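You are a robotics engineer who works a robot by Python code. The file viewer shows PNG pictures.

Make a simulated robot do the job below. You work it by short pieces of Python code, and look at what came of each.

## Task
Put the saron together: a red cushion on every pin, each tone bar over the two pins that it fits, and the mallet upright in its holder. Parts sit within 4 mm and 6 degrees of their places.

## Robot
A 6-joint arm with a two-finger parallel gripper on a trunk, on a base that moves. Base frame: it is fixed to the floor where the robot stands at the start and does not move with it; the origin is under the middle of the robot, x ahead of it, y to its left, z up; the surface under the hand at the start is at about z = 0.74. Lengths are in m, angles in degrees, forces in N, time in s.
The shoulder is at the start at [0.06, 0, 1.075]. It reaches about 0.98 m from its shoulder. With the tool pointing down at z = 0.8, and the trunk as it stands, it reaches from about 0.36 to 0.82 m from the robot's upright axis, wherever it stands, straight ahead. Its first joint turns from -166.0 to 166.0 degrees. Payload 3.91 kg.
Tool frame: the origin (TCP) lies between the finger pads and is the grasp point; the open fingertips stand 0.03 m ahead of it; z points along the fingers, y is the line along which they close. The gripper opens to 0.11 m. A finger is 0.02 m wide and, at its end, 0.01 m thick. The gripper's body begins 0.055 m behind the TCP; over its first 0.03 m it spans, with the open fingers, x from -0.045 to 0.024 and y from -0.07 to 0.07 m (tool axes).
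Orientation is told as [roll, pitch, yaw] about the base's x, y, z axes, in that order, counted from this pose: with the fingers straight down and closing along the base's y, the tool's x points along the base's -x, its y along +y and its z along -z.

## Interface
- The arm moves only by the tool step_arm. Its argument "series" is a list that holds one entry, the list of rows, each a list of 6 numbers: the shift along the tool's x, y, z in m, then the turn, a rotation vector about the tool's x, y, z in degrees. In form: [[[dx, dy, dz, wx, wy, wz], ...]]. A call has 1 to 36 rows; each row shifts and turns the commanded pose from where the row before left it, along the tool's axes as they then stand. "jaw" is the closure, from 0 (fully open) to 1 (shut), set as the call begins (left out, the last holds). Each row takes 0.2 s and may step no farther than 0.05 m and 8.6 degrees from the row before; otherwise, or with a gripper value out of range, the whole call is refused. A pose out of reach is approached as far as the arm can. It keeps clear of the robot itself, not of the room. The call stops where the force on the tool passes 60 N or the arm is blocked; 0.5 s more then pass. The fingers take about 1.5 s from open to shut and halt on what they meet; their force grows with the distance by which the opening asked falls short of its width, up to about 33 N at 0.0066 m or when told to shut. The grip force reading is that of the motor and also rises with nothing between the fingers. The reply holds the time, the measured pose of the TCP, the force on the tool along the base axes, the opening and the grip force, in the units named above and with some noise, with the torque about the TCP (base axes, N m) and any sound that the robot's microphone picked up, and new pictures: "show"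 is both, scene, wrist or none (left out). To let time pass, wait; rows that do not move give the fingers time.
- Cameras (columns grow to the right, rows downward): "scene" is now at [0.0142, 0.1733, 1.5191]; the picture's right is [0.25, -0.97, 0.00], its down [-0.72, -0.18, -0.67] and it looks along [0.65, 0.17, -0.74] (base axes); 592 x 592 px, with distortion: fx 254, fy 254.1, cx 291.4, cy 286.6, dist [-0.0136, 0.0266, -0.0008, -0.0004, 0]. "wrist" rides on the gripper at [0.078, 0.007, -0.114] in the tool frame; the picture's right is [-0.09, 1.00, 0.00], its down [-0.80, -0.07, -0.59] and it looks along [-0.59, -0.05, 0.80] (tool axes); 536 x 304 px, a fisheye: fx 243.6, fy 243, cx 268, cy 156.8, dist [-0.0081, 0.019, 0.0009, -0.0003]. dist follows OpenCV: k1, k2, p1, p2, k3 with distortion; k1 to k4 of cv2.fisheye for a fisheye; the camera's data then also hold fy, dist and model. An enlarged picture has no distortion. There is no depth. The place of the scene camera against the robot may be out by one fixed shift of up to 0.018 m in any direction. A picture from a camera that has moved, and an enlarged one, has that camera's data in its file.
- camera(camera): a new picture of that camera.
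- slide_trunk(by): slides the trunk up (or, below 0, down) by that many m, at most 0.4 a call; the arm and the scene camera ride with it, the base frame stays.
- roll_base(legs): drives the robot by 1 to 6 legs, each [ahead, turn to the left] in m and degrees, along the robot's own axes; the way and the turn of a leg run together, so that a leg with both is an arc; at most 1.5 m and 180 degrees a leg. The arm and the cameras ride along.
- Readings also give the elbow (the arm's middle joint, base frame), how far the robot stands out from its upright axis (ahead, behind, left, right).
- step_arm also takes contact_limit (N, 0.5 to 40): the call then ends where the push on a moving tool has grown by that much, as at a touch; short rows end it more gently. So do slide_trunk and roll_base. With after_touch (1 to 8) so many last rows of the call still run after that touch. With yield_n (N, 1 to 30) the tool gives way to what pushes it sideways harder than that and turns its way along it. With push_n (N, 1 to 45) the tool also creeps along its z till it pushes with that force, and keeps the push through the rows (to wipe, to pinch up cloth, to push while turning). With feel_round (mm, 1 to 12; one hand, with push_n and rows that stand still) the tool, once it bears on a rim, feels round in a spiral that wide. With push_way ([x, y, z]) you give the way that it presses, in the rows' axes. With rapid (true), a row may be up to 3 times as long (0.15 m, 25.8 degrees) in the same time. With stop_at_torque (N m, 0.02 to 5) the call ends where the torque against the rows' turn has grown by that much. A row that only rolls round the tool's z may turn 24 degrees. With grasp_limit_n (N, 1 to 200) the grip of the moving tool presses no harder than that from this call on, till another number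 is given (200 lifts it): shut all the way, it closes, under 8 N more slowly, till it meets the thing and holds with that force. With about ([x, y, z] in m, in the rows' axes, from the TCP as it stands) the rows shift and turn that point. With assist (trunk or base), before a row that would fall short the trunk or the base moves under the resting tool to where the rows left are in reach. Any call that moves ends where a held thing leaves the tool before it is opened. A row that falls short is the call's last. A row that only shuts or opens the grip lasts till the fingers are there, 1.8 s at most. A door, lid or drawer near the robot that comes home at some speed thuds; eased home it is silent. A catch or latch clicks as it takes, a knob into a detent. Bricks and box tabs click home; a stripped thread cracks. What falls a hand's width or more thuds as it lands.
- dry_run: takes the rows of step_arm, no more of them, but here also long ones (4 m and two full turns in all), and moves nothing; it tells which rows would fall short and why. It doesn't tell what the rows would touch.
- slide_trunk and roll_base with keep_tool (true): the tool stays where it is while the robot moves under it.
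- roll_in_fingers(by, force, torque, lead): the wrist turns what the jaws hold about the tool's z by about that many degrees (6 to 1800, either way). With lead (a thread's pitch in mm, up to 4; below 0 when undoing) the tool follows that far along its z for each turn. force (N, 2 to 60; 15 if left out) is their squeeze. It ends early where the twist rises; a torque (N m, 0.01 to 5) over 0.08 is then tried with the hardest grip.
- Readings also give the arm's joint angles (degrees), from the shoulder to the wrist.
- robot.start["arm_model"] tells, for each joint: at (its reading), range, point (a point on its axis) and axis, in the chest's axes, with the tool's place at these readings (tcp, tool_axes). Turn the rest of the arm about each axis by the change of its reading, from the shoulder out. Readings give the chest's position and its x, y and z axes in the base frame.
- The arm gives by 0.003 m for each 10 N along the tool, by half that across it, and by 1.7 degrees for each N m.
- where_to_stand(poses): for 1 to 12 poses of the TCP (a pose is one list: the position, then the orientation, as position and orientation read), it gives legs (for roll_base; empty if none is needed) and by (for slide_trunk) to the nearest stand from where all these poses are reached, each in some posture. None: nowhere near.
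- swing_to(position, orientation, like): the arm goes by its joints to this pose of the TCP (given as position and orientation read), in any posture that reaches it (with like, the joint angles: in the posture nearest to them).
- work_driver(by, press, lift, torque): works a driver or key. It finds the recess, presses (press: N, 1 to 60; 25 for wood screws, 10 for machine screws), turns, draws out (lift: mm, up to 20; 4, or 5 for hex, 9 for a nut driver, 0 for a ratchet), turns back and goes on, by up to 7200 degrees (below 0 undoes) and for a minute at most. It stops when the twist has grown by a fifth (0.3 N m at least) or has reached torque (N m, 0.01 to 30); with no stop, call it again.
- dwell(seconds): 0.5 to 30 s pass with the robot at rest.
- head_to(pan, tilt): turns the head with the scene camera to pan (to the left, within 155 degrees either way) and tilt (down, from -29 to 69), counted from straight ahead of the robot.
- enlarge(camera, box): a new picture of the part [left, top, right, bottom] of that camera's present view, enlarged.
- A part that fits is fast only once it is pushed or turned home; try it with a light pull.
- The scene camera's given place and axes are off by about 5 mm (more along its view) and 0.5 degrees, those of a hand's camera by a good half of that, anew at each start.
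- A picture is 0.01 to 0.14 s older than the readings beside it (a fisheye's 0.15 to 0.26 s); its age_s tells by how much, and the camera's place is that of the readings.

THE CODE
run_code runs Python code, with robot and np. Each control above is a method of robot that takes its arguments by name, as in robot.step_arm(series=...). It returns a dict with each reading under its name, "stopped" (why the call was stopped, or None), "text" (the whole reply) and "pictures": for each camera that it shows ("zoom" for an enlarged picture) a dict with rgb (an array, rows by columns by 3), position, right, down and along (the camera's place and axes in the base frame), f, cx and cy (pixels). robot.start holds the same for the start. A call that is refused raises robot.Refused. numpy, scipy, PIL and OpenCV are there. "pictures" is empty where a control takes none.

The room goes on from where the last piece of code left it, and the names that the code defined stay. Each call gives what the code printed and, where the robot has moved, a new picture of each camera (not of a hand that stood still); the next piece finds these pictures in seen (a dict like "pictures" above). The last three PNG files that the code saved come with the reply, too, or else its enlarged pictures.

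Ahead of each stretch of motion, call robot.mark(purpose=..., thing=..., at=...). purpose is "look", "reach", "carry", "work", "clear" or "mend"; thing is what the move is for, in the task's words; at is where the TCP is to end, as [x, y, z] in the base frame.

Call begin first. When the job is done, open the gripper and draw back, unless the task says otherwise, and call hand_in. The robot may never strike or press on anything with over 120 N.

Request:
begin()

```text
The code runs in /workdir/runs/start0.
time: 0.0
position: [0.4293, 0.0049, 1.0547]
orientation: [0.0, 0.0, 0.0]
force: [0.2, 0.3, -0.3]
ft_torque: [-0.01, 0.03, 0.0]
width: 0.11
grasp_force: 0.0
joint angles: [-0.8, 3.8, 0.0, 126.9, 0.0, 49.4, 0.8]
elbow: [0.1261, -0.0005, 1.4711]
trunk travel left (down, up): [-0.5, 0.11]
robot x, y, heading: [0.0017, -0.0003, -0.0]
stands out: [0.476, 0.26, 0.263, 0.263]
chest position: [0.0007, -0.0001, 1.075]
chest axes: [[1.0, 0.0, -0.0001], [0.0, 1.0, 0.0], [0.0001, 0.0, 1.0]]
head pan, tilt: [14.4, 47.7]
at 0 s; pictures: scene, wrist
```

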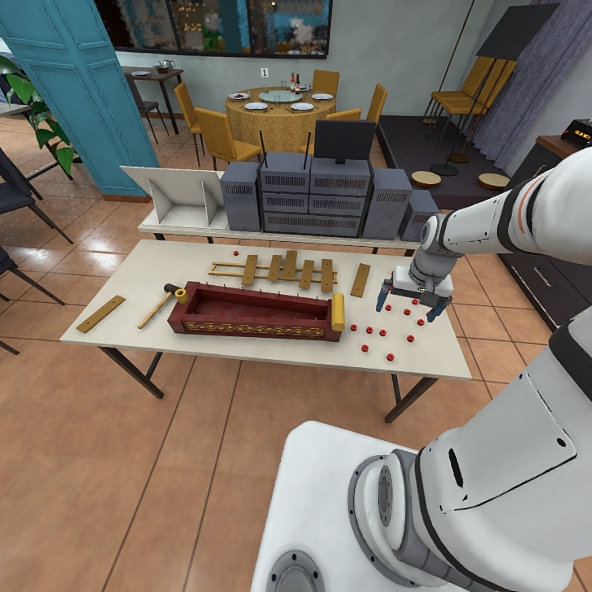

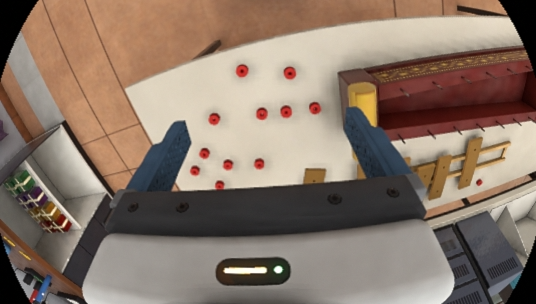

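```python
print(robot.start.keys())
print(robot.start['arm_model'])
for k,p in robot.start['pictures'].items():
    print(k,{a:b for a,b in p.items() if a!='rgb'})
from PIL import Image
r=robot.enlarge(camera='scene',box=[150,230,370,360])
z=r['pictures']['zoom']; print({a:b for a,b in z.items() if a!='rgb'}, z['rgb'].shape)
r=robot.enlarge(camera='scene',box=[330,260,450,380])
r=robot.enlarge(camera='scene',box=[60,250,200,360])
```

```text
dict_keys(['stopped', 'text', 'time', 'position', 'orientation', 'force', 'ft_torque', 'width', 'grasp_force', 'joint angles', 'elbow', 'trunk travel left (down, up)', 'robot x, y, heading', 'stands out', 'chest position', 'chest axes', 'head pan, tilt', 'pictures', 'arm_model'])
{'at': [-0.82, 3.77, 0.0, 126.87, 0.0, 49.37, 0.81], 'range': [[-164.0, 164.0], [-84.0, 118.0], [0.0, 0.0], [2.0, 147.0], [-164.0, 164.0], [-115.0, 115.0], [-172.0, 172.0]], 'point': [[0.0599, 0.0, -0.1598], [0.0599, 0.0, 0.0002], [0.0678, 0.0001, 0.1199], [0.1239, 0.0009, 0.3968], [0.2384, 0.0025, 0.3484], [0.4293, 0.0052, 0.1845], [0.4293, 0.0052, 0.1145]], 'axis': [[0.0001, 0.0, -1.0], [-0.0142, 0.9999, 0.0], [0.0, 0.0, 0.0], [-0.0142, 0.9999, 0.0], [0.7588, 0.0108, -0.6512], [-0.0142, 0.9999, 0.0], [0.0, 0.0, -1.0]], 'slides': [False, False, False, False, False, False, False], 'tcp': [0.4293, 0.0052, -0.0205], 'tool_axes': [[-1.0, -0.0001, 0.0], [-0.0001, 1.0, 0.0], [0.0, 0.0, -1.0]]}
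scene {'position': array([0.0142, 0.1733, 1.5191]), 'right': array([ 0.2488, -0.9685,  0.    ]), 'down': array([-0.7168, -0.1842, -0.6725]), 'along': array([ 0.6514,  0.1673, -0.7401]), 'f': 254.0, 'cx': 291.4, 'cy': 286.6, 'fy': 254.1, 'dist': array([-0.0136,  0.0266, -0.0008, -0.0004,  0.    ]), 'model': 'radial', 'age_s': 0.039}
wrist {'position': array([0.3499, 0.0111, 1.1681]), 'right': array([0.088 , 0.9961, 0.0011]), 'down': array([ 0.8009, -0.0714,  0.5945]), 'along': array([ 0.5923, -0.0514, -0.8041]), 'f': 243.6, 'cx': 268.0, 'cy': 156.8, 'fy': 243.0, 'dist': array([-0.0081,  0.019 ,  0.0009, -0.0003]), 'model': 'fisheye', 'age_s': 0.206}
{'position': array([0.0142, 0.1733, 1.5191]), 'right': array([ 0.2488, -0.9685,  0.    ]), 'down': array([-0.7168, -0.1842, -0.6725]), 'along': array([ 0.6514,  0.1673, -0.7401]), 'f': 682.3, 'cx': 380.1, 'cy': 273.1, 'age_s': 0.039} (592, 592, 3)
at 0 s; pictures: 002_zoom.png, 003_zoom.png, 004_zoom.png
```

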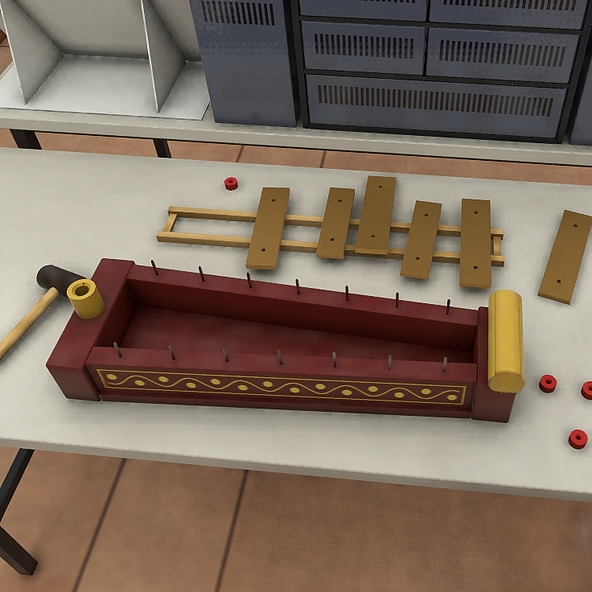

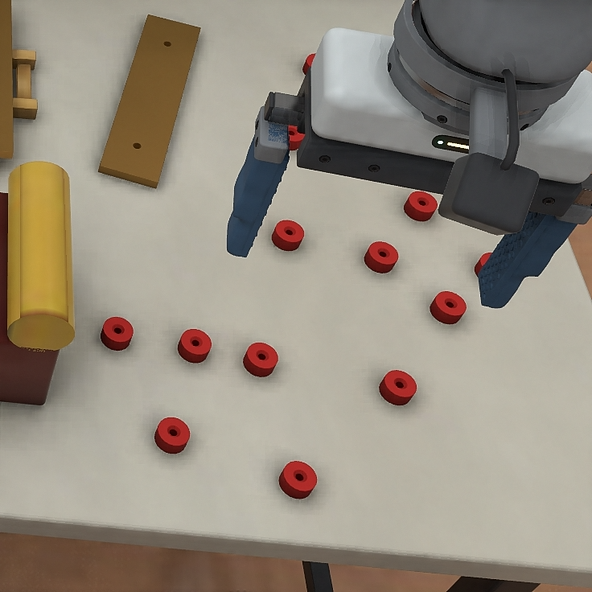

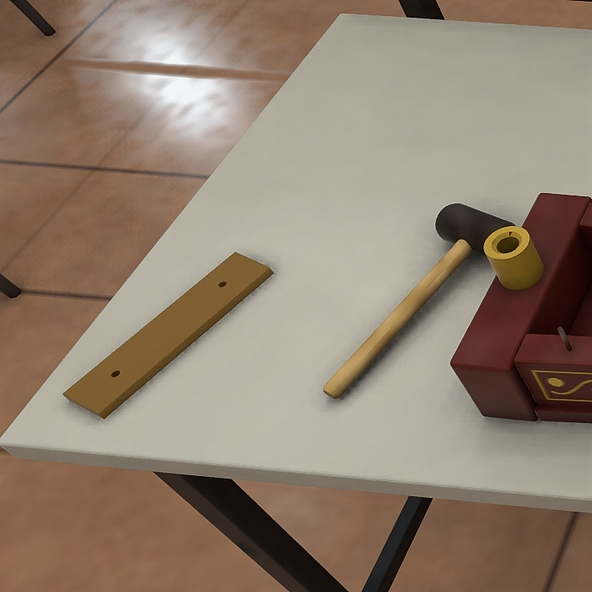

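```python
import cv2, os, pickle
from scipy.spatial.transform import Rotation as Rot
np.set_printoptions(precision=4,suppress=True,linewidth=160)
def ray(p,u,v):
    f=p['f']; fy=p.get('fy',f)
    if 'dist' in p:
        K=np.array([[f,0,p['cx']],[0,fy,p['cy']],[0,0,1.]])
        pt=np.array([[[u,v]]],float)
        if p.get('model')=='fisheye':
            x,y=cv2.fisheye.undistortPoints(pt,K,np.array(p['dist'],float))[0,0]
        else:
            x,y=cv2.undistortPoints(pt,K,np.array(p['dist'],float))[0,0]
    else:
        x,y=(u-p['cx'])/f,(v-p['cy'])/fy
    d=x*np.array(p['right'])+y*np.array(p['down'])+np.array(p['along'])
    return np.array(p['position'],float),d/np.linalg.norm(d)
def onz(p,u,v,z):
    o,d=ray(p,u,v); return o+d*(z-o[2])/d[2]
def proj(p,X):
    X=np.atleast_2d(np.array(X,float))-p['position']
    c=np.stack([X@p['right'],X@p['down'],X@p['along']],1)
    f=p['f']; fy=p.get('fy',f)
    K=np.array([[f,0,p['cx']],[0,fy,p['cy']],[0,0,1.]])
    if 'dist' in p:
        if p.get('model')=='fisheye':
            uv=cv2.fisheye.projectPoints(c[None],np.zeros(3),np.zeros(3),K,np.array(p['dist'],float))[0][0]
        else:
            uv=cv2.projectPoints(c,np.zeros(3),np.zeros(3),K,np.array(p['dist'],float))[0][:,0]
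    else:
        uv=np.stack([f*c[:,0]/c[:,2]+p['cx'],fy*c[:,1]/c[:,2]+p['cy']],1)
    return uv if len(uv)>1 else uv[0]
def tri(rays):
    A=np.zeros((3,3));b=np.zeros(3)
    for o,d in rays:
        M=np.eye(3)-np.outer(d,d);A+=M;b+=M@o
    X=np.linalg.solve(A,b)
    return X,[np.linalg.norm(np.cross(X-o,d)) for o,d in rays]
def zoom(cam,box):
    return robot.enlarge(camera=cam,box=[int(round(b)) for b in box])['pictures']['zoom']
def save(img,name,s=1):
    if isinstance(img,dict): img=img['rgb']
    if s!=1: img=cv2.resize(img,None,fx=s,fy=s,interpolation=cv2.INTER_CUBIC)
    Image.fromarray(np.ascontiguousarray(img).astype(np.uint8)).save(name+'.png')
S0=robot.start['pictures']['scene']; W0=robot.start['pictures']['wrist']
Z={}
Z['sL']=zoom('scene',[160,260,260,360])
Z['sR']=zoom('scene',[255,260,355,360])
Z['rack']=zoom('scene',[230,215,345,330])
for k in Z: save(Z[k],k,1.6)
```

```text
at 0 s; pictures: sL.png, sR.png, rack.png
```

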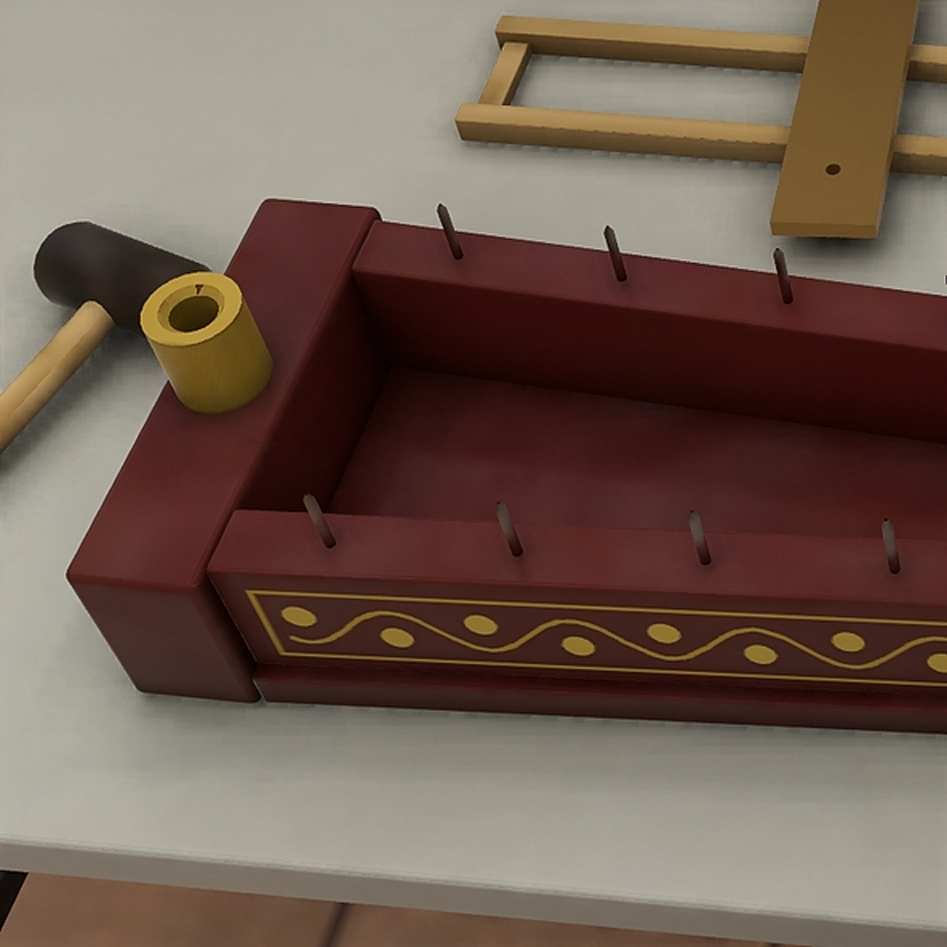

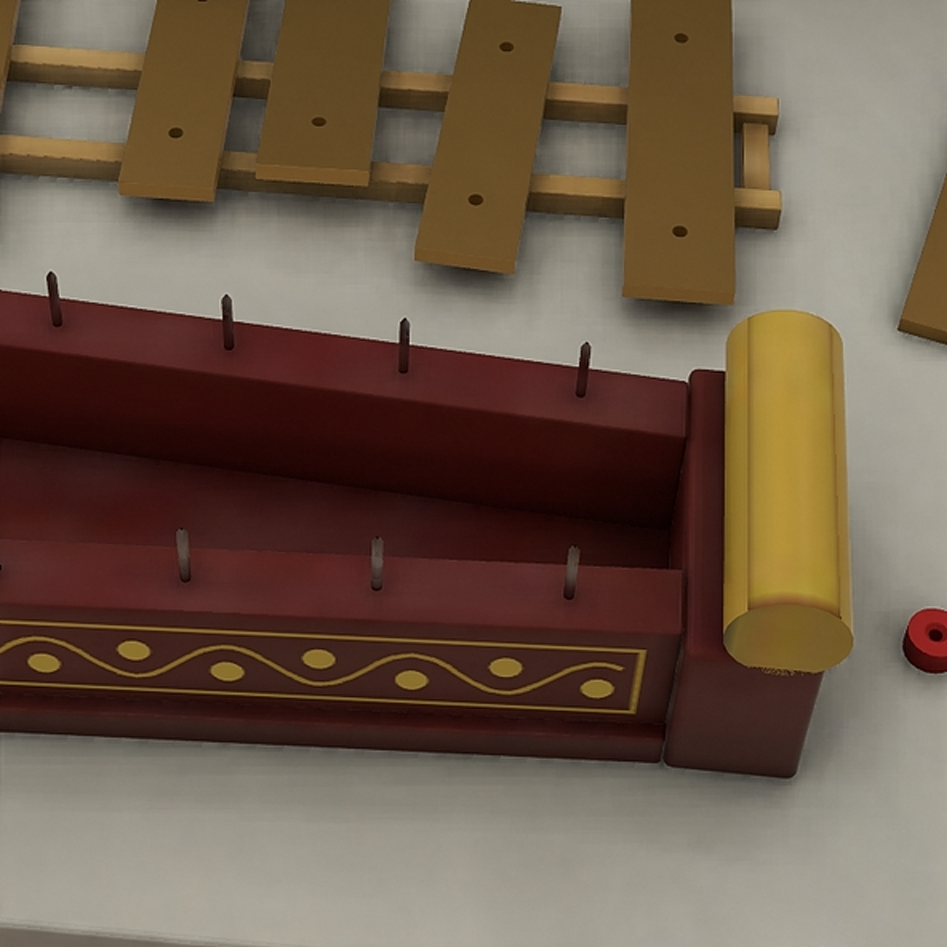

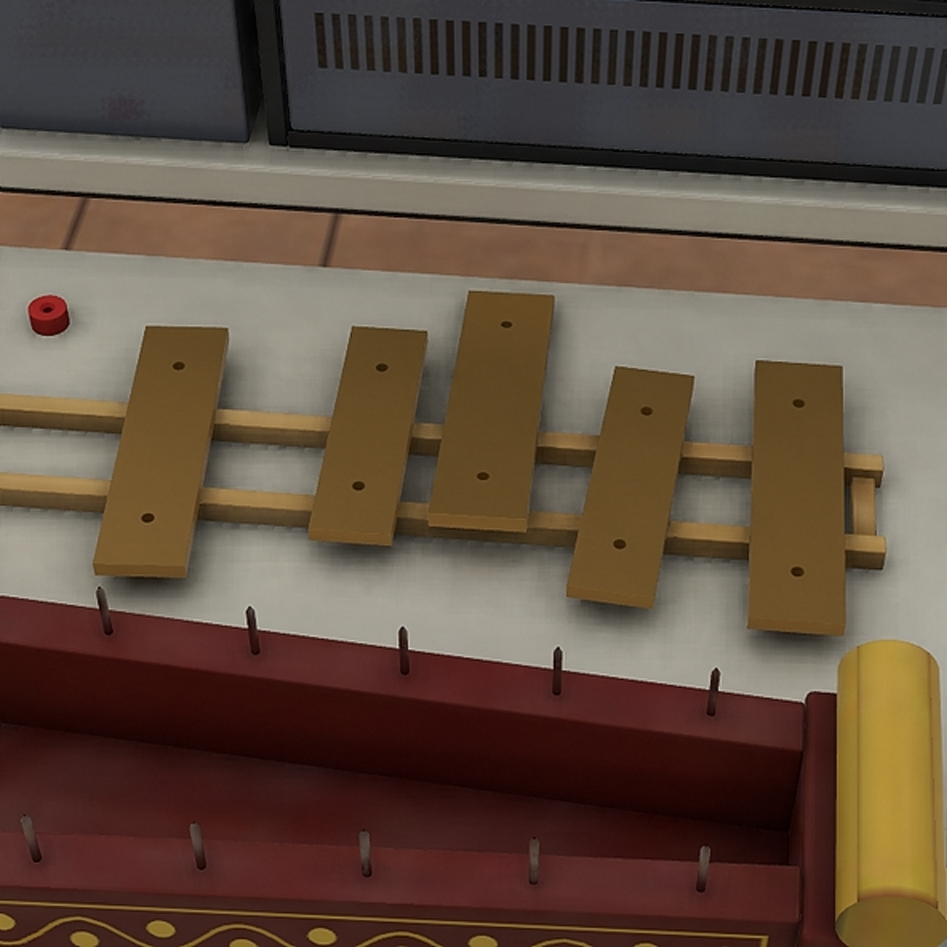

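```python
Z['wA']=zoom('wrist',[180,50,340,210])
Z['wB']=zoom('wrist',[370,50,530,210])
Z['cush']=zoom('scene',[340,275,440,375])
for k in ['wA','wB','cush']: save(Z[k],k,1.6); print({a:b for a,b in Z[k].items() if a!='rgb'},Z[k]['rgb'].shape)
for name,(u,v) in dict(tblFL=(60,340),tblFR=(471,378),tblBL=(140,240),cush1=(390,357),cushfar=(236,253),barL=(100,314),mallet=(155,309),holder=(181,293),barR=(360,280)).items():
    print(name,onz(S0,u,v,0.74))
```

```text
{'position': array([0.3499, 0.0111, 1.1681]), 'right': array([0.088 , 0.9961, 0.0011]), 'down': array([ 0.8009, -0.0714,  0.5945]), 'along': array([ 0.5923, -0.0514, -0.8041]), 'f': 731.0, 'cx': 296.9, 'cy': 363.3, 'age_s': 0.206} (536, 536, 3)
{'position': array([0.3499, 0.0111, 1.1681]), 'right': array([0.088 , 0.9961, 0.0011]), 'down': array([ 0.8009, -0.0714,  0.5945]), 'along': array([ 0.5923, -0.0514, -0.8041]), 'f': 213.0, 'cx': 79.2, 'cy': 456.5, 'age_s': 0.206} (536, 536, 3)
{'position': array([0.0142, 0.1733, 1.5191]), 'right': array([ 0.2488, -0.9685,  0.    ]), 'down': array([-0.7168, -0.1842, -0.6725]), 'along': array([ 0.6514,  0.1673, -0.7401]), 'f': 1499.1, 'cx': -287.2, 'cy': 68.6, 'age_s': 0.039} (592, 592, 3)
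tblFL [0.2591 1.061  0.74  ]
tblFR [ 0.4658 -0.2896  0.74  ]
tblBL [0.8153 1.1564 0.74  ]
cush1 [ 0.4756 -0.046   0.74  ]
cushfar [0.842  0.6554 0.74  ]
barL [0.3849 1.0129 0.74  ]
mallet [0.4567 0.8278 0.74  ]
holder [0.5544 0.7743 0.74  ]
barR [0.8091 0.0765 0.74  ]
at 0 s; pictures: wA.png, wB.png, cush.png
```

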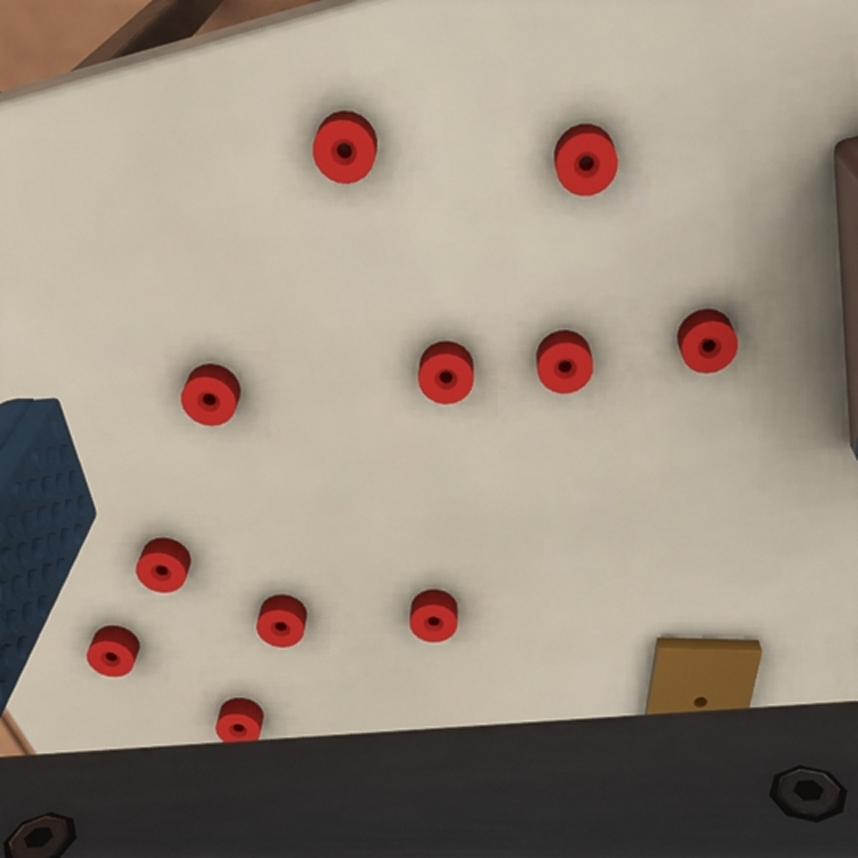

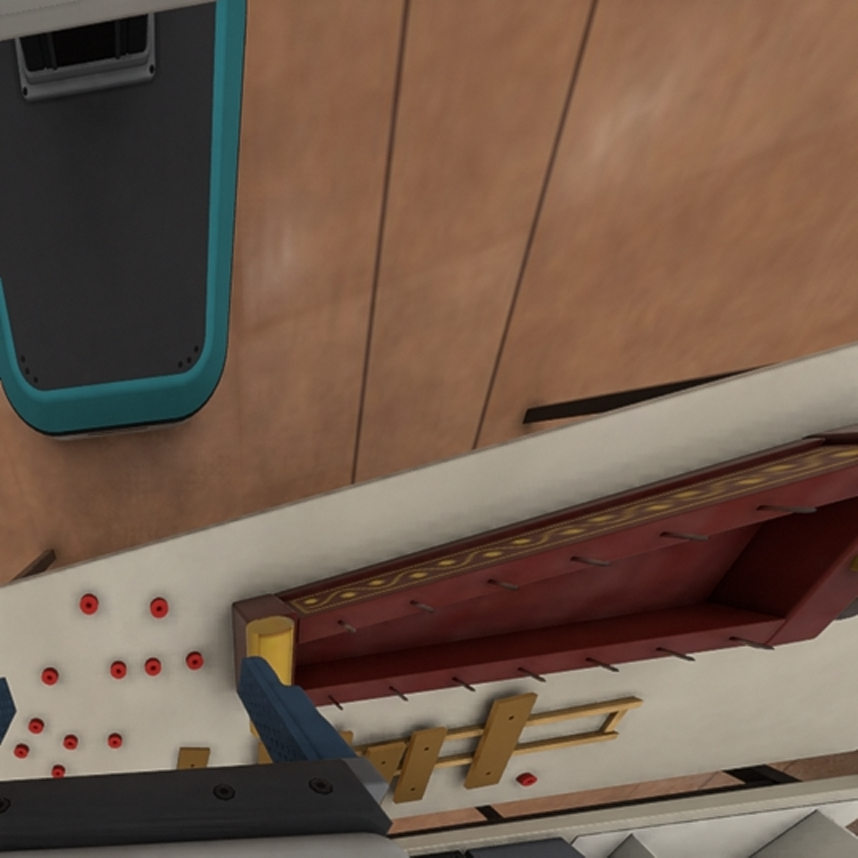

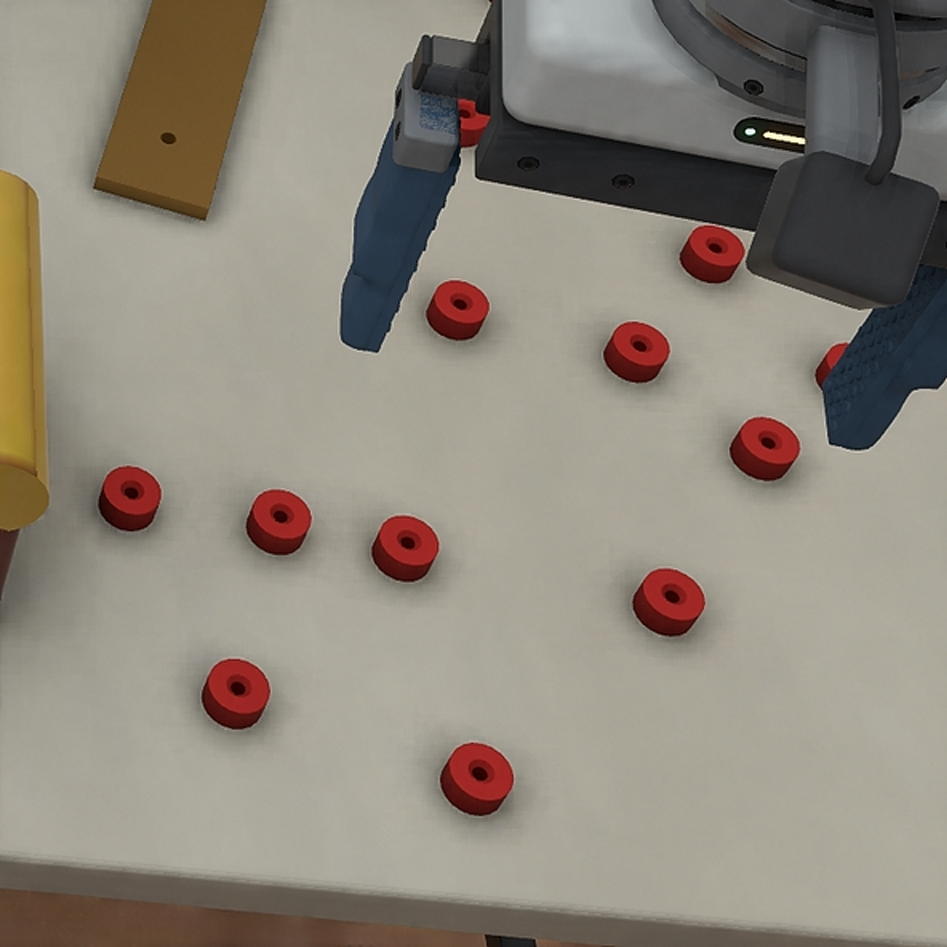

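```python
def un(U,V,s=1.6): return ((U+.5)/s-.5,(V+.5)/s-.5)
wa={1:(344,150),2:(586,162),3:(209,399),4:(446,377),5:(565,366),6:(708,345),7:(162,570),8:(281,626),9:(433,621),11:(239,728)}
cu={1:(480,772),2:(238,687),3:(671,596),4:(408,542),5:(280,515),6:(131,491),7:(768,441),8:(639,345),9:(460,303),11:(715,247)}
for k in wa:
    X,e=tri([ray(Z['wA'],*un(*wa[k])),ray(Z['cush'],*un(*cu[k]))])
    print(k,X,np.round(e[0]*2,4),onz(Z['wA'],*un(*wa[k]),0.75),onz(Z['cush'],*un(*cu[k]),0.75))
print('chest',[onz(S0,u,v,0.90) for u,v in [(290,432),(310,421),(400,446),(255,580)]])
print('base',[onz(Z['wB'],*un(u,v),0.25) for u,v in [(60,435),(200,415),(225,370),(245,10)]])
print('legs',[onz(S0,u,v,0.0) for u,v in [(161,397),(388,420)]])
nearb=[('sL',330,546),('sL',518,555),('sL',705,563),('sL',894,572),('sR',185,580),('sR',377,588),('sR',569,597)]
farb=[('sL',460,258),('sL',622,279),('sL',787,302),('sR',57,325),('sR',229,348),('sR',403,372),('sR',581,396)]
for a,b in zip(nearb,farb):
    A=onz(Z[a[0]],*un(*a[1:]),0.81);B=onz(Z[b[0]],*un(*b[1:]),0.81);print(A,B,np.linalg.norm(A-B))
```

```text
1 [ 0.4639 -0.0422  0.763 ] 0.0019 [ 0.4671 -0.0448  0.75  ] [ 0.472 -0.045  0.75 ]
2 [0.4757 0.0394 0.7626] 0.0026 [0.4787 0.0392 0.75  ] [0.4843 0.0381 0.75  ]
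3 [ 0.5522 -0.109   0.7626] 0.0012 [ 0.5583 -0.1134  0.75  ] [ 0.5613 -0.1131  0.75  ]
4 [ 0.5512 -0.0169  0.7629] 0.0015 [ 0.5571 -0.0183  0.75  ] [ 0.561  -0.0196  0.75  ]
5 [0.5514 0.0288 0.7622] 0.0022 [0.5565 0.0285 0.75  ] [0.5611 0.0271 0.75  ]
6 [0.5482 0.0829 0.7617] 0.0029 [0.5525 0.084  0.75  ] [0.558  0.0822 0.75  ]
7 [ 0.6245 -0.1443  0.7714] 0.0002 [ 0.6393 -0.1528  0.75  ] [ 0.6419 -0.1533  0.75  ]
8 [ 0.6612 -0.1009  0.7684] 0.0009 [ 0.6751 -0.1064  0.75  ] [ 0.6775 -0.1074  0.75  ]
9 [ 0.6691 -0.035   0.7632] 0.0017 [ 0.6784 -0.0368  0.75  ] [ 0.6815 -0.0385  0.75  ]
11 [ 0.7093 -0.1281  0.7798] 0.0006 [ 0.7364 -0.1388  0.75  ] [ 0.7376 -0.1402  0.75  ]
chest [array([0.1454, 0.21  , 0.9   ]), array([0.1775, 0.1724, 0.9   ]), array([ 0.1781, -0.0199,  0.9   ]), array([-0.0649,  0.2124,  0.9   ])]
base [array([ 0.2665, -0.1178,  0.25  ]), array([0.2613, 0.1657, 0.25  ]), array([0.2025, 0.2101, 0.25  ]), array([-0.1272,  0.2091,  0.25  ])]
legs [array([0.3254, 1.0332, 0.    ]), array([ 0.5264, -0.2418,  0.    ])]
[0.4185 0.6159 0.81  ] [0.5575 0.635  0.81  ] 0.14024679550564093
[0.4317 0.5488 0.81  ] [0.5632 0.5679 0.81  ] 0.13282585272921058
[0.4451 0.4826 0.81  ] [0.5681 0.5003 0.81  ] 0.1242159276809769
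[0.4583 0.416  0.81  ] [0.5733 0.4322 0.81  ] 0.11621374352546393
[0.4717 0.3492 0.81  ] [0.5788 0.3642 0.81  ] 0.10806934791569615
[0.4854 0.2824 0.81  ] [0.5838 0.2965 0.81  ] 0.09943479970925888
[0.4986 0.2159 0.81  ] [0.5892 0.2285 0.81  ] 0.09148949423919558
at 0 s; pictures: none, as the robot has not moved
```

```python
Z['barR']=zoom('scene',[325,245,425,345]); Z['barL']=zoom('scene',[60,265,160,365]); Z['mal']=zoom('scene',[115,255,215,355])
for k in ['barR','barL','mal']: save(Z[k],k,1.6)
rk=[((179,366),(147,518)),((381,367),(358,485)),((506,324),(483,476)),((646,411),(619,544)),((798,403),(797,572))]
for a,b in rk:
    A=onz(Z['rack'],*un(*a),0.765);B=onz(Z['rack'],*un(*b),0.765);print((A+B)/2,np.linalg.norm(A-B),np.degrees(np.arctan2(*(A-B)[1::-1])))
R0=np.diag([-1.,1,-1])
def Rm(o): return Rot.from_euler('xyz',o,degrees=True).as_matrix()@R0
def row_between(p0,Ra,p1,Rb):
    return list(Ra.T@(np.array(p1)-np.array(p0)))+list(Rot.from_matrix(Ra.T@Rb).as_rotvec(degrees=True))
p0=np.array(robot.start['position'])
for x in [0.30,0.33,0.35,0.82,0.84]:
  for z in [0.775,0.84,0.90]:
    r=robot.dry_run(series=[[row_between(p0,R0,[x,0,z],R0)]])
    print(x,z,r['text'][:400])
```

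```text
[0.7361 0.5429 0.765 ] 0.11453873597761591 12.37037351622982
[0.7737 0.442  0.765 ] 0.09052015099875936 9.253794364882015
[0.8104 0.3837 0.765 ] 0.11965741172339354 8.743852004833304
[0.7708 0.3002 0.765 ] 0.09852515721489802 3.996385189522485
[0.7855 0.2174 0.765 ] 0.12266836164657124 8.805193071667356
0.3 0.775 would fall short: row 1 (row 1: joint 3 at its end (1 is at the shoulder); short by 0.127 m and 0.0 degrees; the last pose is in reach with the trunk moved by 0.1 m; with assist the robot looks for a place from which the rows are in reach)
0.3 0.84 would fall short: row 1 (row 1: joint 3 at its end (1 is at the shoulder); short by 0.095 m and 0.0 degrees; the last pose is in reach with the trunk moved by -0.2 m; with assist the robot looks for a place from which the rows are in reach)
0.3 0.9 would fall short: row 1 (row 1: joint 3 at its end (1 is at the shoulder); short by 0.067 m and 0.0 degrees; the last pose is in reach with the trunk moved by -0.15 m; with assist the robot looks for a place from which the rows are in reach)
0.33 0.775 would fall short: row 1 (row 1: joint 3 at its end (1 is at the shoulder); short by 0.062 m and 0.0 degrees; the last pose is in reach with the trunk moved by 0.05 m; with assist the robot looks for a place from which the rows are in reach)
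0.33 0.84 would fall short: row 1 (row 1: joint 3 at its end (1 is at the shoulder); short by 0.054 m and 0.0 degrees; the last pose is in reach with the trunk moved by 0.1 m; with assist the robot looks for a place from which the rows are in reach)
0.33 0.9 would fall short: row 1 (row 1: joint 3 at its end (1 is at the shoulder); short by 0.033 m and 0.0 degrees; the last pose is in reach with the trunk moved by -0.1 m; with assist the robot looks for a place from which the rows are in reach)
0.35 0.775 every row is in reach
0.35 0.84 every row is in reach
0.35 0.9 every row is in reach
0.82 0.775 every row is in reach
0.82 0.84 every row is in reach
0.82 0.9 every row is in reach
0.84 0.775 would fall short: row 1 (row 1: the arm is stretched; short by 0.013 m and 0.0 degrees; no clear posture reaches the last pose from here; it does with the base 0.1 m ahead and 0.0 to the left; it does with the tool turned by [0.0, -30.0, 0.0] degrees about the base axes; with assist the robot looks for a place from which the rows are in reach)
0.84 0.84 would fall short: row 1 (row 1: the arm is stretched; short by 0.007 m and 0.0 degrees; no clear posture reaches the last pose from here; it does with the base 0.1 m ahead and 0.0 to the left; it does with the tool turned by [21.0, -21.0, 0.0] degrees about the base axes; with assist the robot looks for a place from which the rows are in reach)
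0.84 0.9 would fall short: row 1 (row 1: the arm is stretched; short by 0.008 m and 0.0 degrees; no clear posture reaches the last pose from here; it does with the base 0.1 m ahead and 0.0 to the left; it does with the tool turned by [21.0, -21.0, 0.0] degrees about the base axes; with assist the robot looks for a place from which the rows are in reach)
at 0 s; pictures: scene, wrist, barR.png, barL.png, mal.png
```

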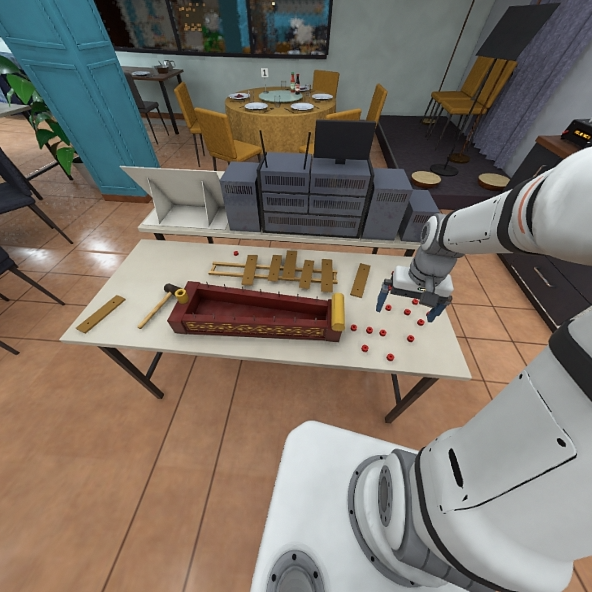

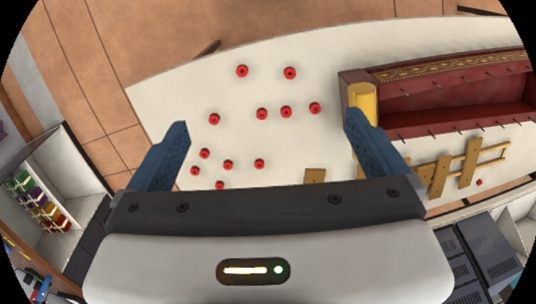

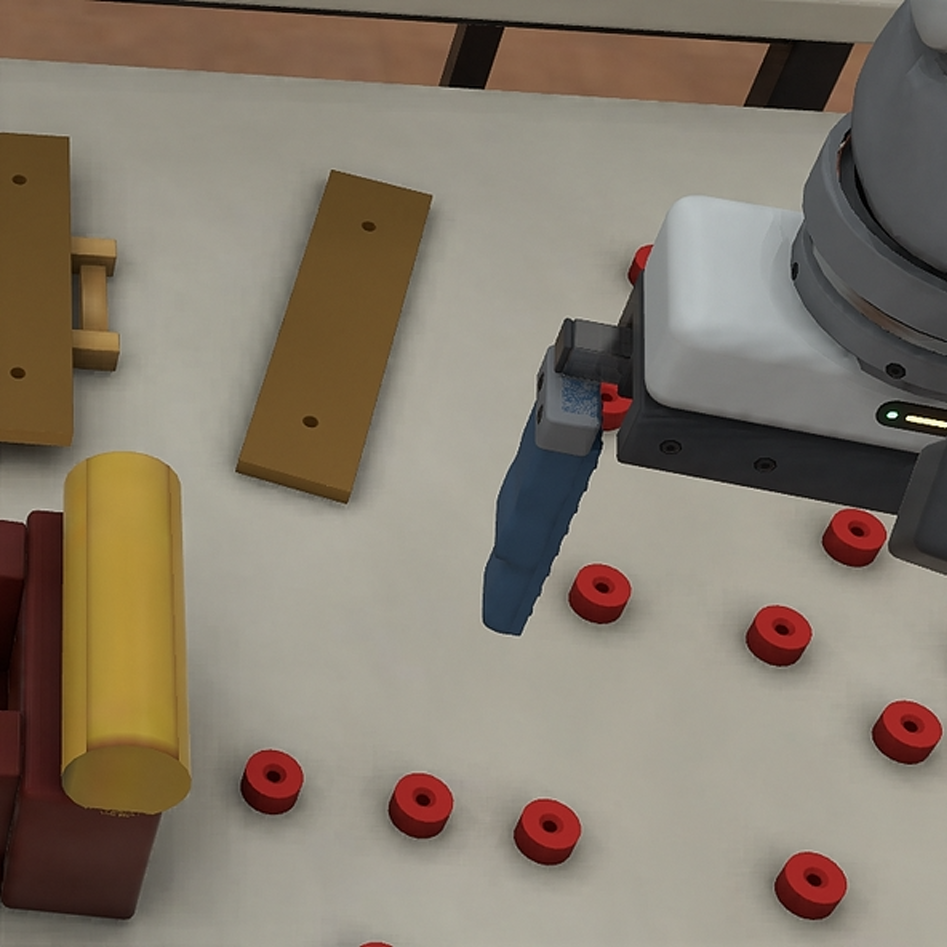

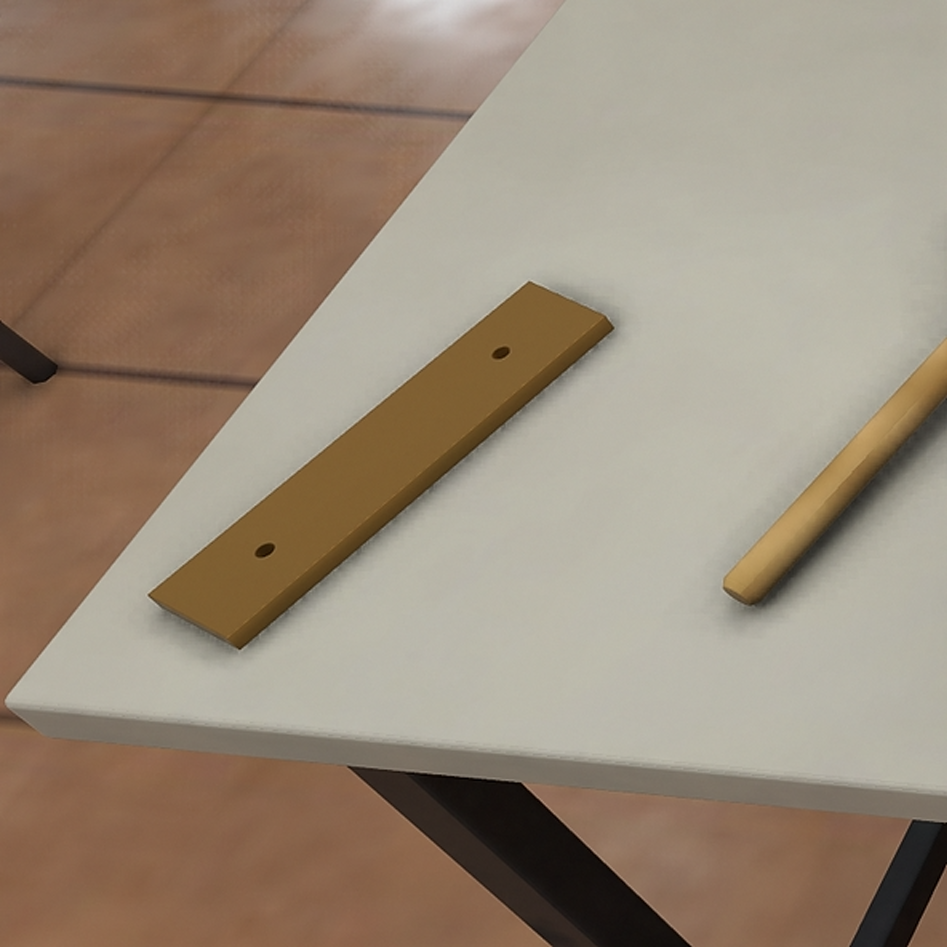

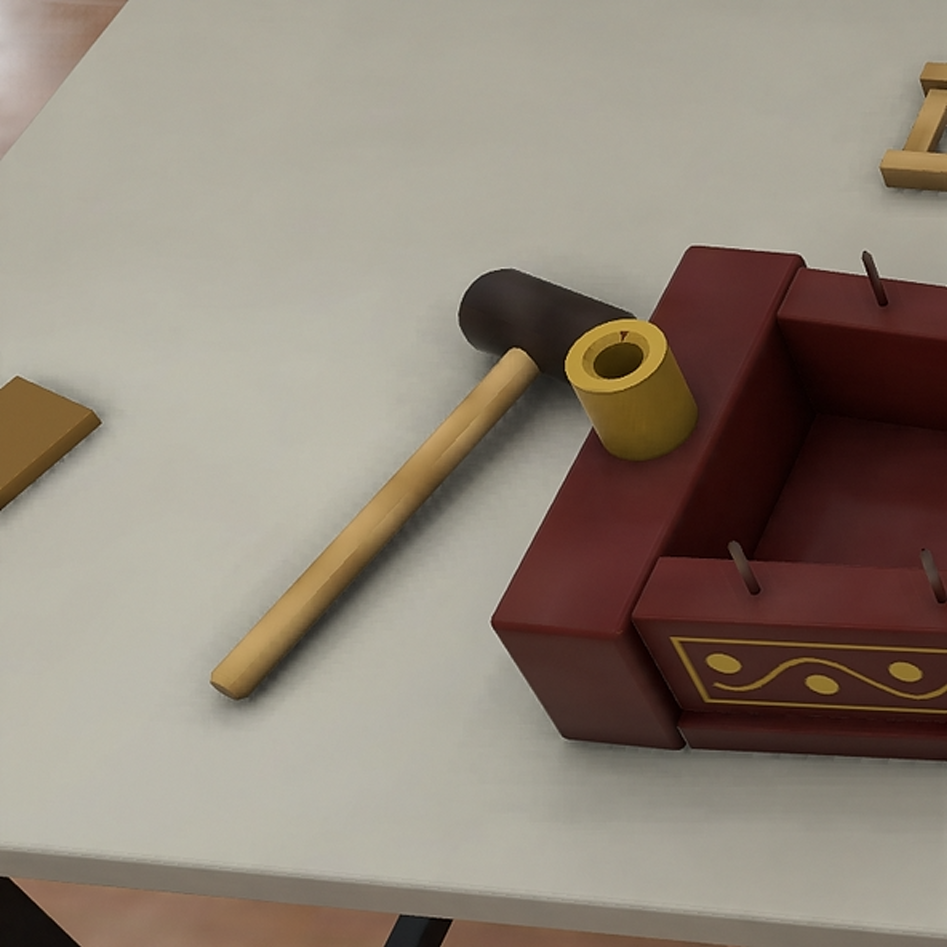

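```python
for k,a,b in [('barR',(369,226),(311,421)),('barL',(501,352),(265,550))]:
    A=onz(Z[k],*un(*a),0.749);B=onz(Z[k],*un(*b),0.749);print(k,(A+B)/2,np.linalg.norm(A-B),np.degrees(np.arctan2(*(A-B)[1::-1])))
T={'c12':onz(Z['barR'],*un(606,397),.751),'c13':onz(Z['barR'],*un(657,257),.751),'c14':onz(Z['rack'],*un(47,308),.751),'c10':onz(Z['wA'],*un(111,657),.751)}
for k in cu: T['c%d'%k]=onz(Z['cush'],*un(*cu[k]),0.751)
for i,(a,b) in enumerate(zip(nearb,farb)):
    T['n%d'%i]=onz(Z[a[0]],*un(*a[1:]),0.81);T['f%d'%i]=onz(Z[b[0]],*un(*b[1:]),0.81)
T['barL']=onz(Z['barL'],*un(383,451),.749)
print({k:T[k] for k in ['c10','c12','c13','c14']})
print('mallet',onz(Z['mal'],*un(230,688),.749),onz(Z['mal'],*un(520,362),.757),'holder',onz(Z['mal'],*un(617,355),.86))
P=np.array([v[:2] for v in T.values()]);names=list(T)
best=[]
for sx in np.arange(0.05,0.25,0.005):
    for sy in np.arange(0.1,0.5,0.005):
        d=np.linalg.norm(P-[sx,sy],axis=1)
        best.append((min(d.min()-0.283,0.765-d.max()),sx,sy,names[d.argmin()],d.min(),names[d.argmax()],d.max()))
for b in sorted(best)[::-1][:8]: print(b)
```

```text
barR [0.8081 0.0739 0.749 ] 0.13001952078136594 -7.320002225666919
barL [0.3885 1.0041 0.749 ] 0.10684500394520018 -10.345241074778734
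{'c10': array([ 0.6856, -0.1883,  0.751 ]), 'c12': array([ 0.7875, -0.0399,  0.751 ]), 'c13': array([ 0.8823, -0.0626,  0.751 ]), 'c14': array([0.8342, 0.6518, 0.751 ])}
mallet [0.3645 0.8241 0.749 ] [0.5306 0.8025 0.757 ] holder [0.4726 0.6852 0.86  ]
(np.float64(0.001508084931426179), np.float64(0.1999999999999999), np.float64(0.2650000000000001), 'n4', np.float64(0.28450808493142615), 'barL', np.float64(0.7626527456180417))
(np.float64(0.0014580186569776998), np.float64(0.19499999999999995), np.float64(0.27000000000000013), 'n4', np.float64(0.2878712424447007), 'c13', np.float64(0.7635419813430223))
(np.float64(0.0011077664065645143), np.float64(0.19499999999999995), np.float64(0.2650000000000001), 'n4', np.float64(0.2892876300912027), 'barL', np.float64(0.7638922335934355))
(np.float64(6.778286166503333e-05), np.float64(0.1999999999999999), np.float64(0.27000000000000013), 'n4', np.float64(0.283067782861665), 'c13', np.float64(0.7590444499677533))
(np.float64(-0.0007333015401324028), np.float64(0.19499999999999995), np.float64(0.27500000000000013), 'n4', np.float64(0.28653511395556175), 'c13', np.float64(0.7657333015401324))
(np.float64(-0.0008936647507175044), np.float64(0.18999999999999995), np.float64(0.2650000000000001), 'n4', np.float64(0.2940745066411257), 'c13', np.float64(0.7658936647507175))
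(np.float64(-0.0012911272304511612), np.float64(0.1999999999999999), np.float64(0.27500000000000013), 'n4', np.float64(0.2817088727695488), 'c13', np.float64(0.7612487168075702))
(np.float64(-0.0017174933344777932), np.float64(0.2049999999999999), np.float64(0.2600000000000001), 'n4', np.float64(0.2812825066655222), 'barL', np.float64(0.7663005385981302))
at 0 s; pictures: none, as the robot has not moved
```

```python
from scipy.optimize import brentq, least_squares
tgt=np.array([0.114,0.286]); h=np.radians(8.7); Rr=0.12
def rest(a): return tgt-np.array([0.0017,-0.0003])-Rr*np.array([np.sin(a)-np.sin(h),np.cos(h)-np.cos(a)])
a=brentq(lambda a:np.arctan2(*rest(a)[::-1])-a,1.0,1.8); d=np.linalg.norm(rest(a))
legs=[[0,float(np.degrees(a))],[float(d),0],[float(Rr*(a-h)),float(-np.degrees(a-h))]]
print(legs)
robot.mark(purpose='reach',thing='red cushions',at=[0.537,0.355,1.055])
r=robot.roll_base(legs=legs); print(r['text'])
```

```text
[[0, 86.5093738341879], [0.1753122062975218, 0], [0.16296357147860438, -77.8093738341879]]
time: 8.9
position: [0.5275, 0.3859, 1.0549]
orientation: [-0.1, 0.2, 9.7]
force: [-0.2, 0.5, -1.3]
ft_torque: [0.0, 0.0, 0.05]
width: 0.11
grasp_force: 0.1
joint angles: [-0.7, 3.8, 0.0, 126.7, -0.2, 49.6, 0.8]
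elbow: [0.2253, 0.332, 1.4734]
trunk travel left (down, up): [-0.5, 0.11]
robot x, y, heading: [0.1026, 0.3071, 10.1]
stands out: [0.477, 0.26, 0.263, 0.263]
chest position: [0.1039, 0.3075, 1.0744]
chest axes: [[0.9853, 0.1708, -0.0005], [-0.1708, 0.9853, 0.0004], [0.0006, -0.0003, 1.0]]
head pan, tilt: [14.4, 47.7]
at 9 s; pictures: scene, wrist
```

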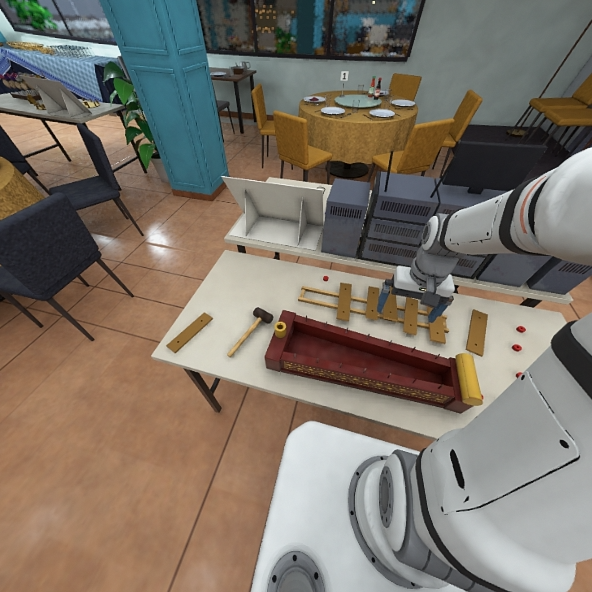

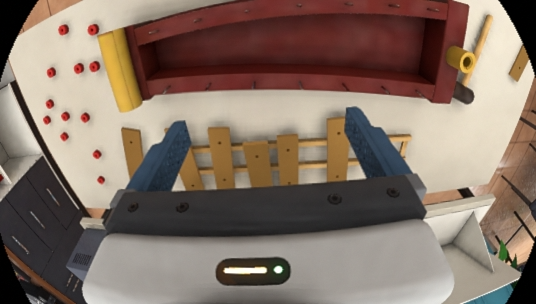

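```python
S1=seen['scene'];W1=seen['wrist']
Z['s1L']=zoom('scene',[262,295,362,395]);Z['s1R']=zoom('scene',[360,325,460,425])
Z['w1a']=zoom('wrist',[130,0,230,100]);Z['w1b']=zoom('wrist',[220,0,320,100]);Z['w1c']=zoom('wrist',[310,0,410,100]);Z['w1d']=zoom('wrist',[390,0,490,100])
Z['w1e']=zoom('wrist',[30,15,130,115]);Z['w1f']=zoom('wrist',[35,95,135,195]);Z['w1rack']=zoom('wrist',[205,105,305,205])
Z['s1rack']=zoom('scene',[315,250,415,350]);Z['s1barR']=zoom('scene',[440,290,540,390]);Z['s1mal']=zoom('scene',[205,285,305,385]);Z['s1barL']=zoom('scene',[140,285,240,385])
def overlay(p,pts,s=1.6,col=(0,255,0)):
    img=cv2.resize(p['rgb'],None,fx=s,fy=s,interpolation=cv2.INTER_CUBIC).copy()
    for X in pts:
        u,v=proj(p,X); U,V=(u+.5)*s-.5,(v+.5)*s-.5
        if abs(U)<5000 and abs(V)<5000: cv2.drawMarker(img,(int(round(U)),int(round(V))),col,cv2.MARKER_CROSS,9,1)
    return img
pins0=[T[k] for k in T if k[0] in 'nf']
save(overlay(Z['s1L'],pins0),'a');save(overlay(Z['s1R'],pins0),'b')
save(np.vstack([np.hstack([overlay(Z[k],pins0,1) for k in ['w1a','w1b']]),np.hstack([overlay(Z[k],pins0,1) for k in ['w1c','w1d']])]),'c')
```

```text
at 9 s; pictures: a.png, b.png, c.png
```

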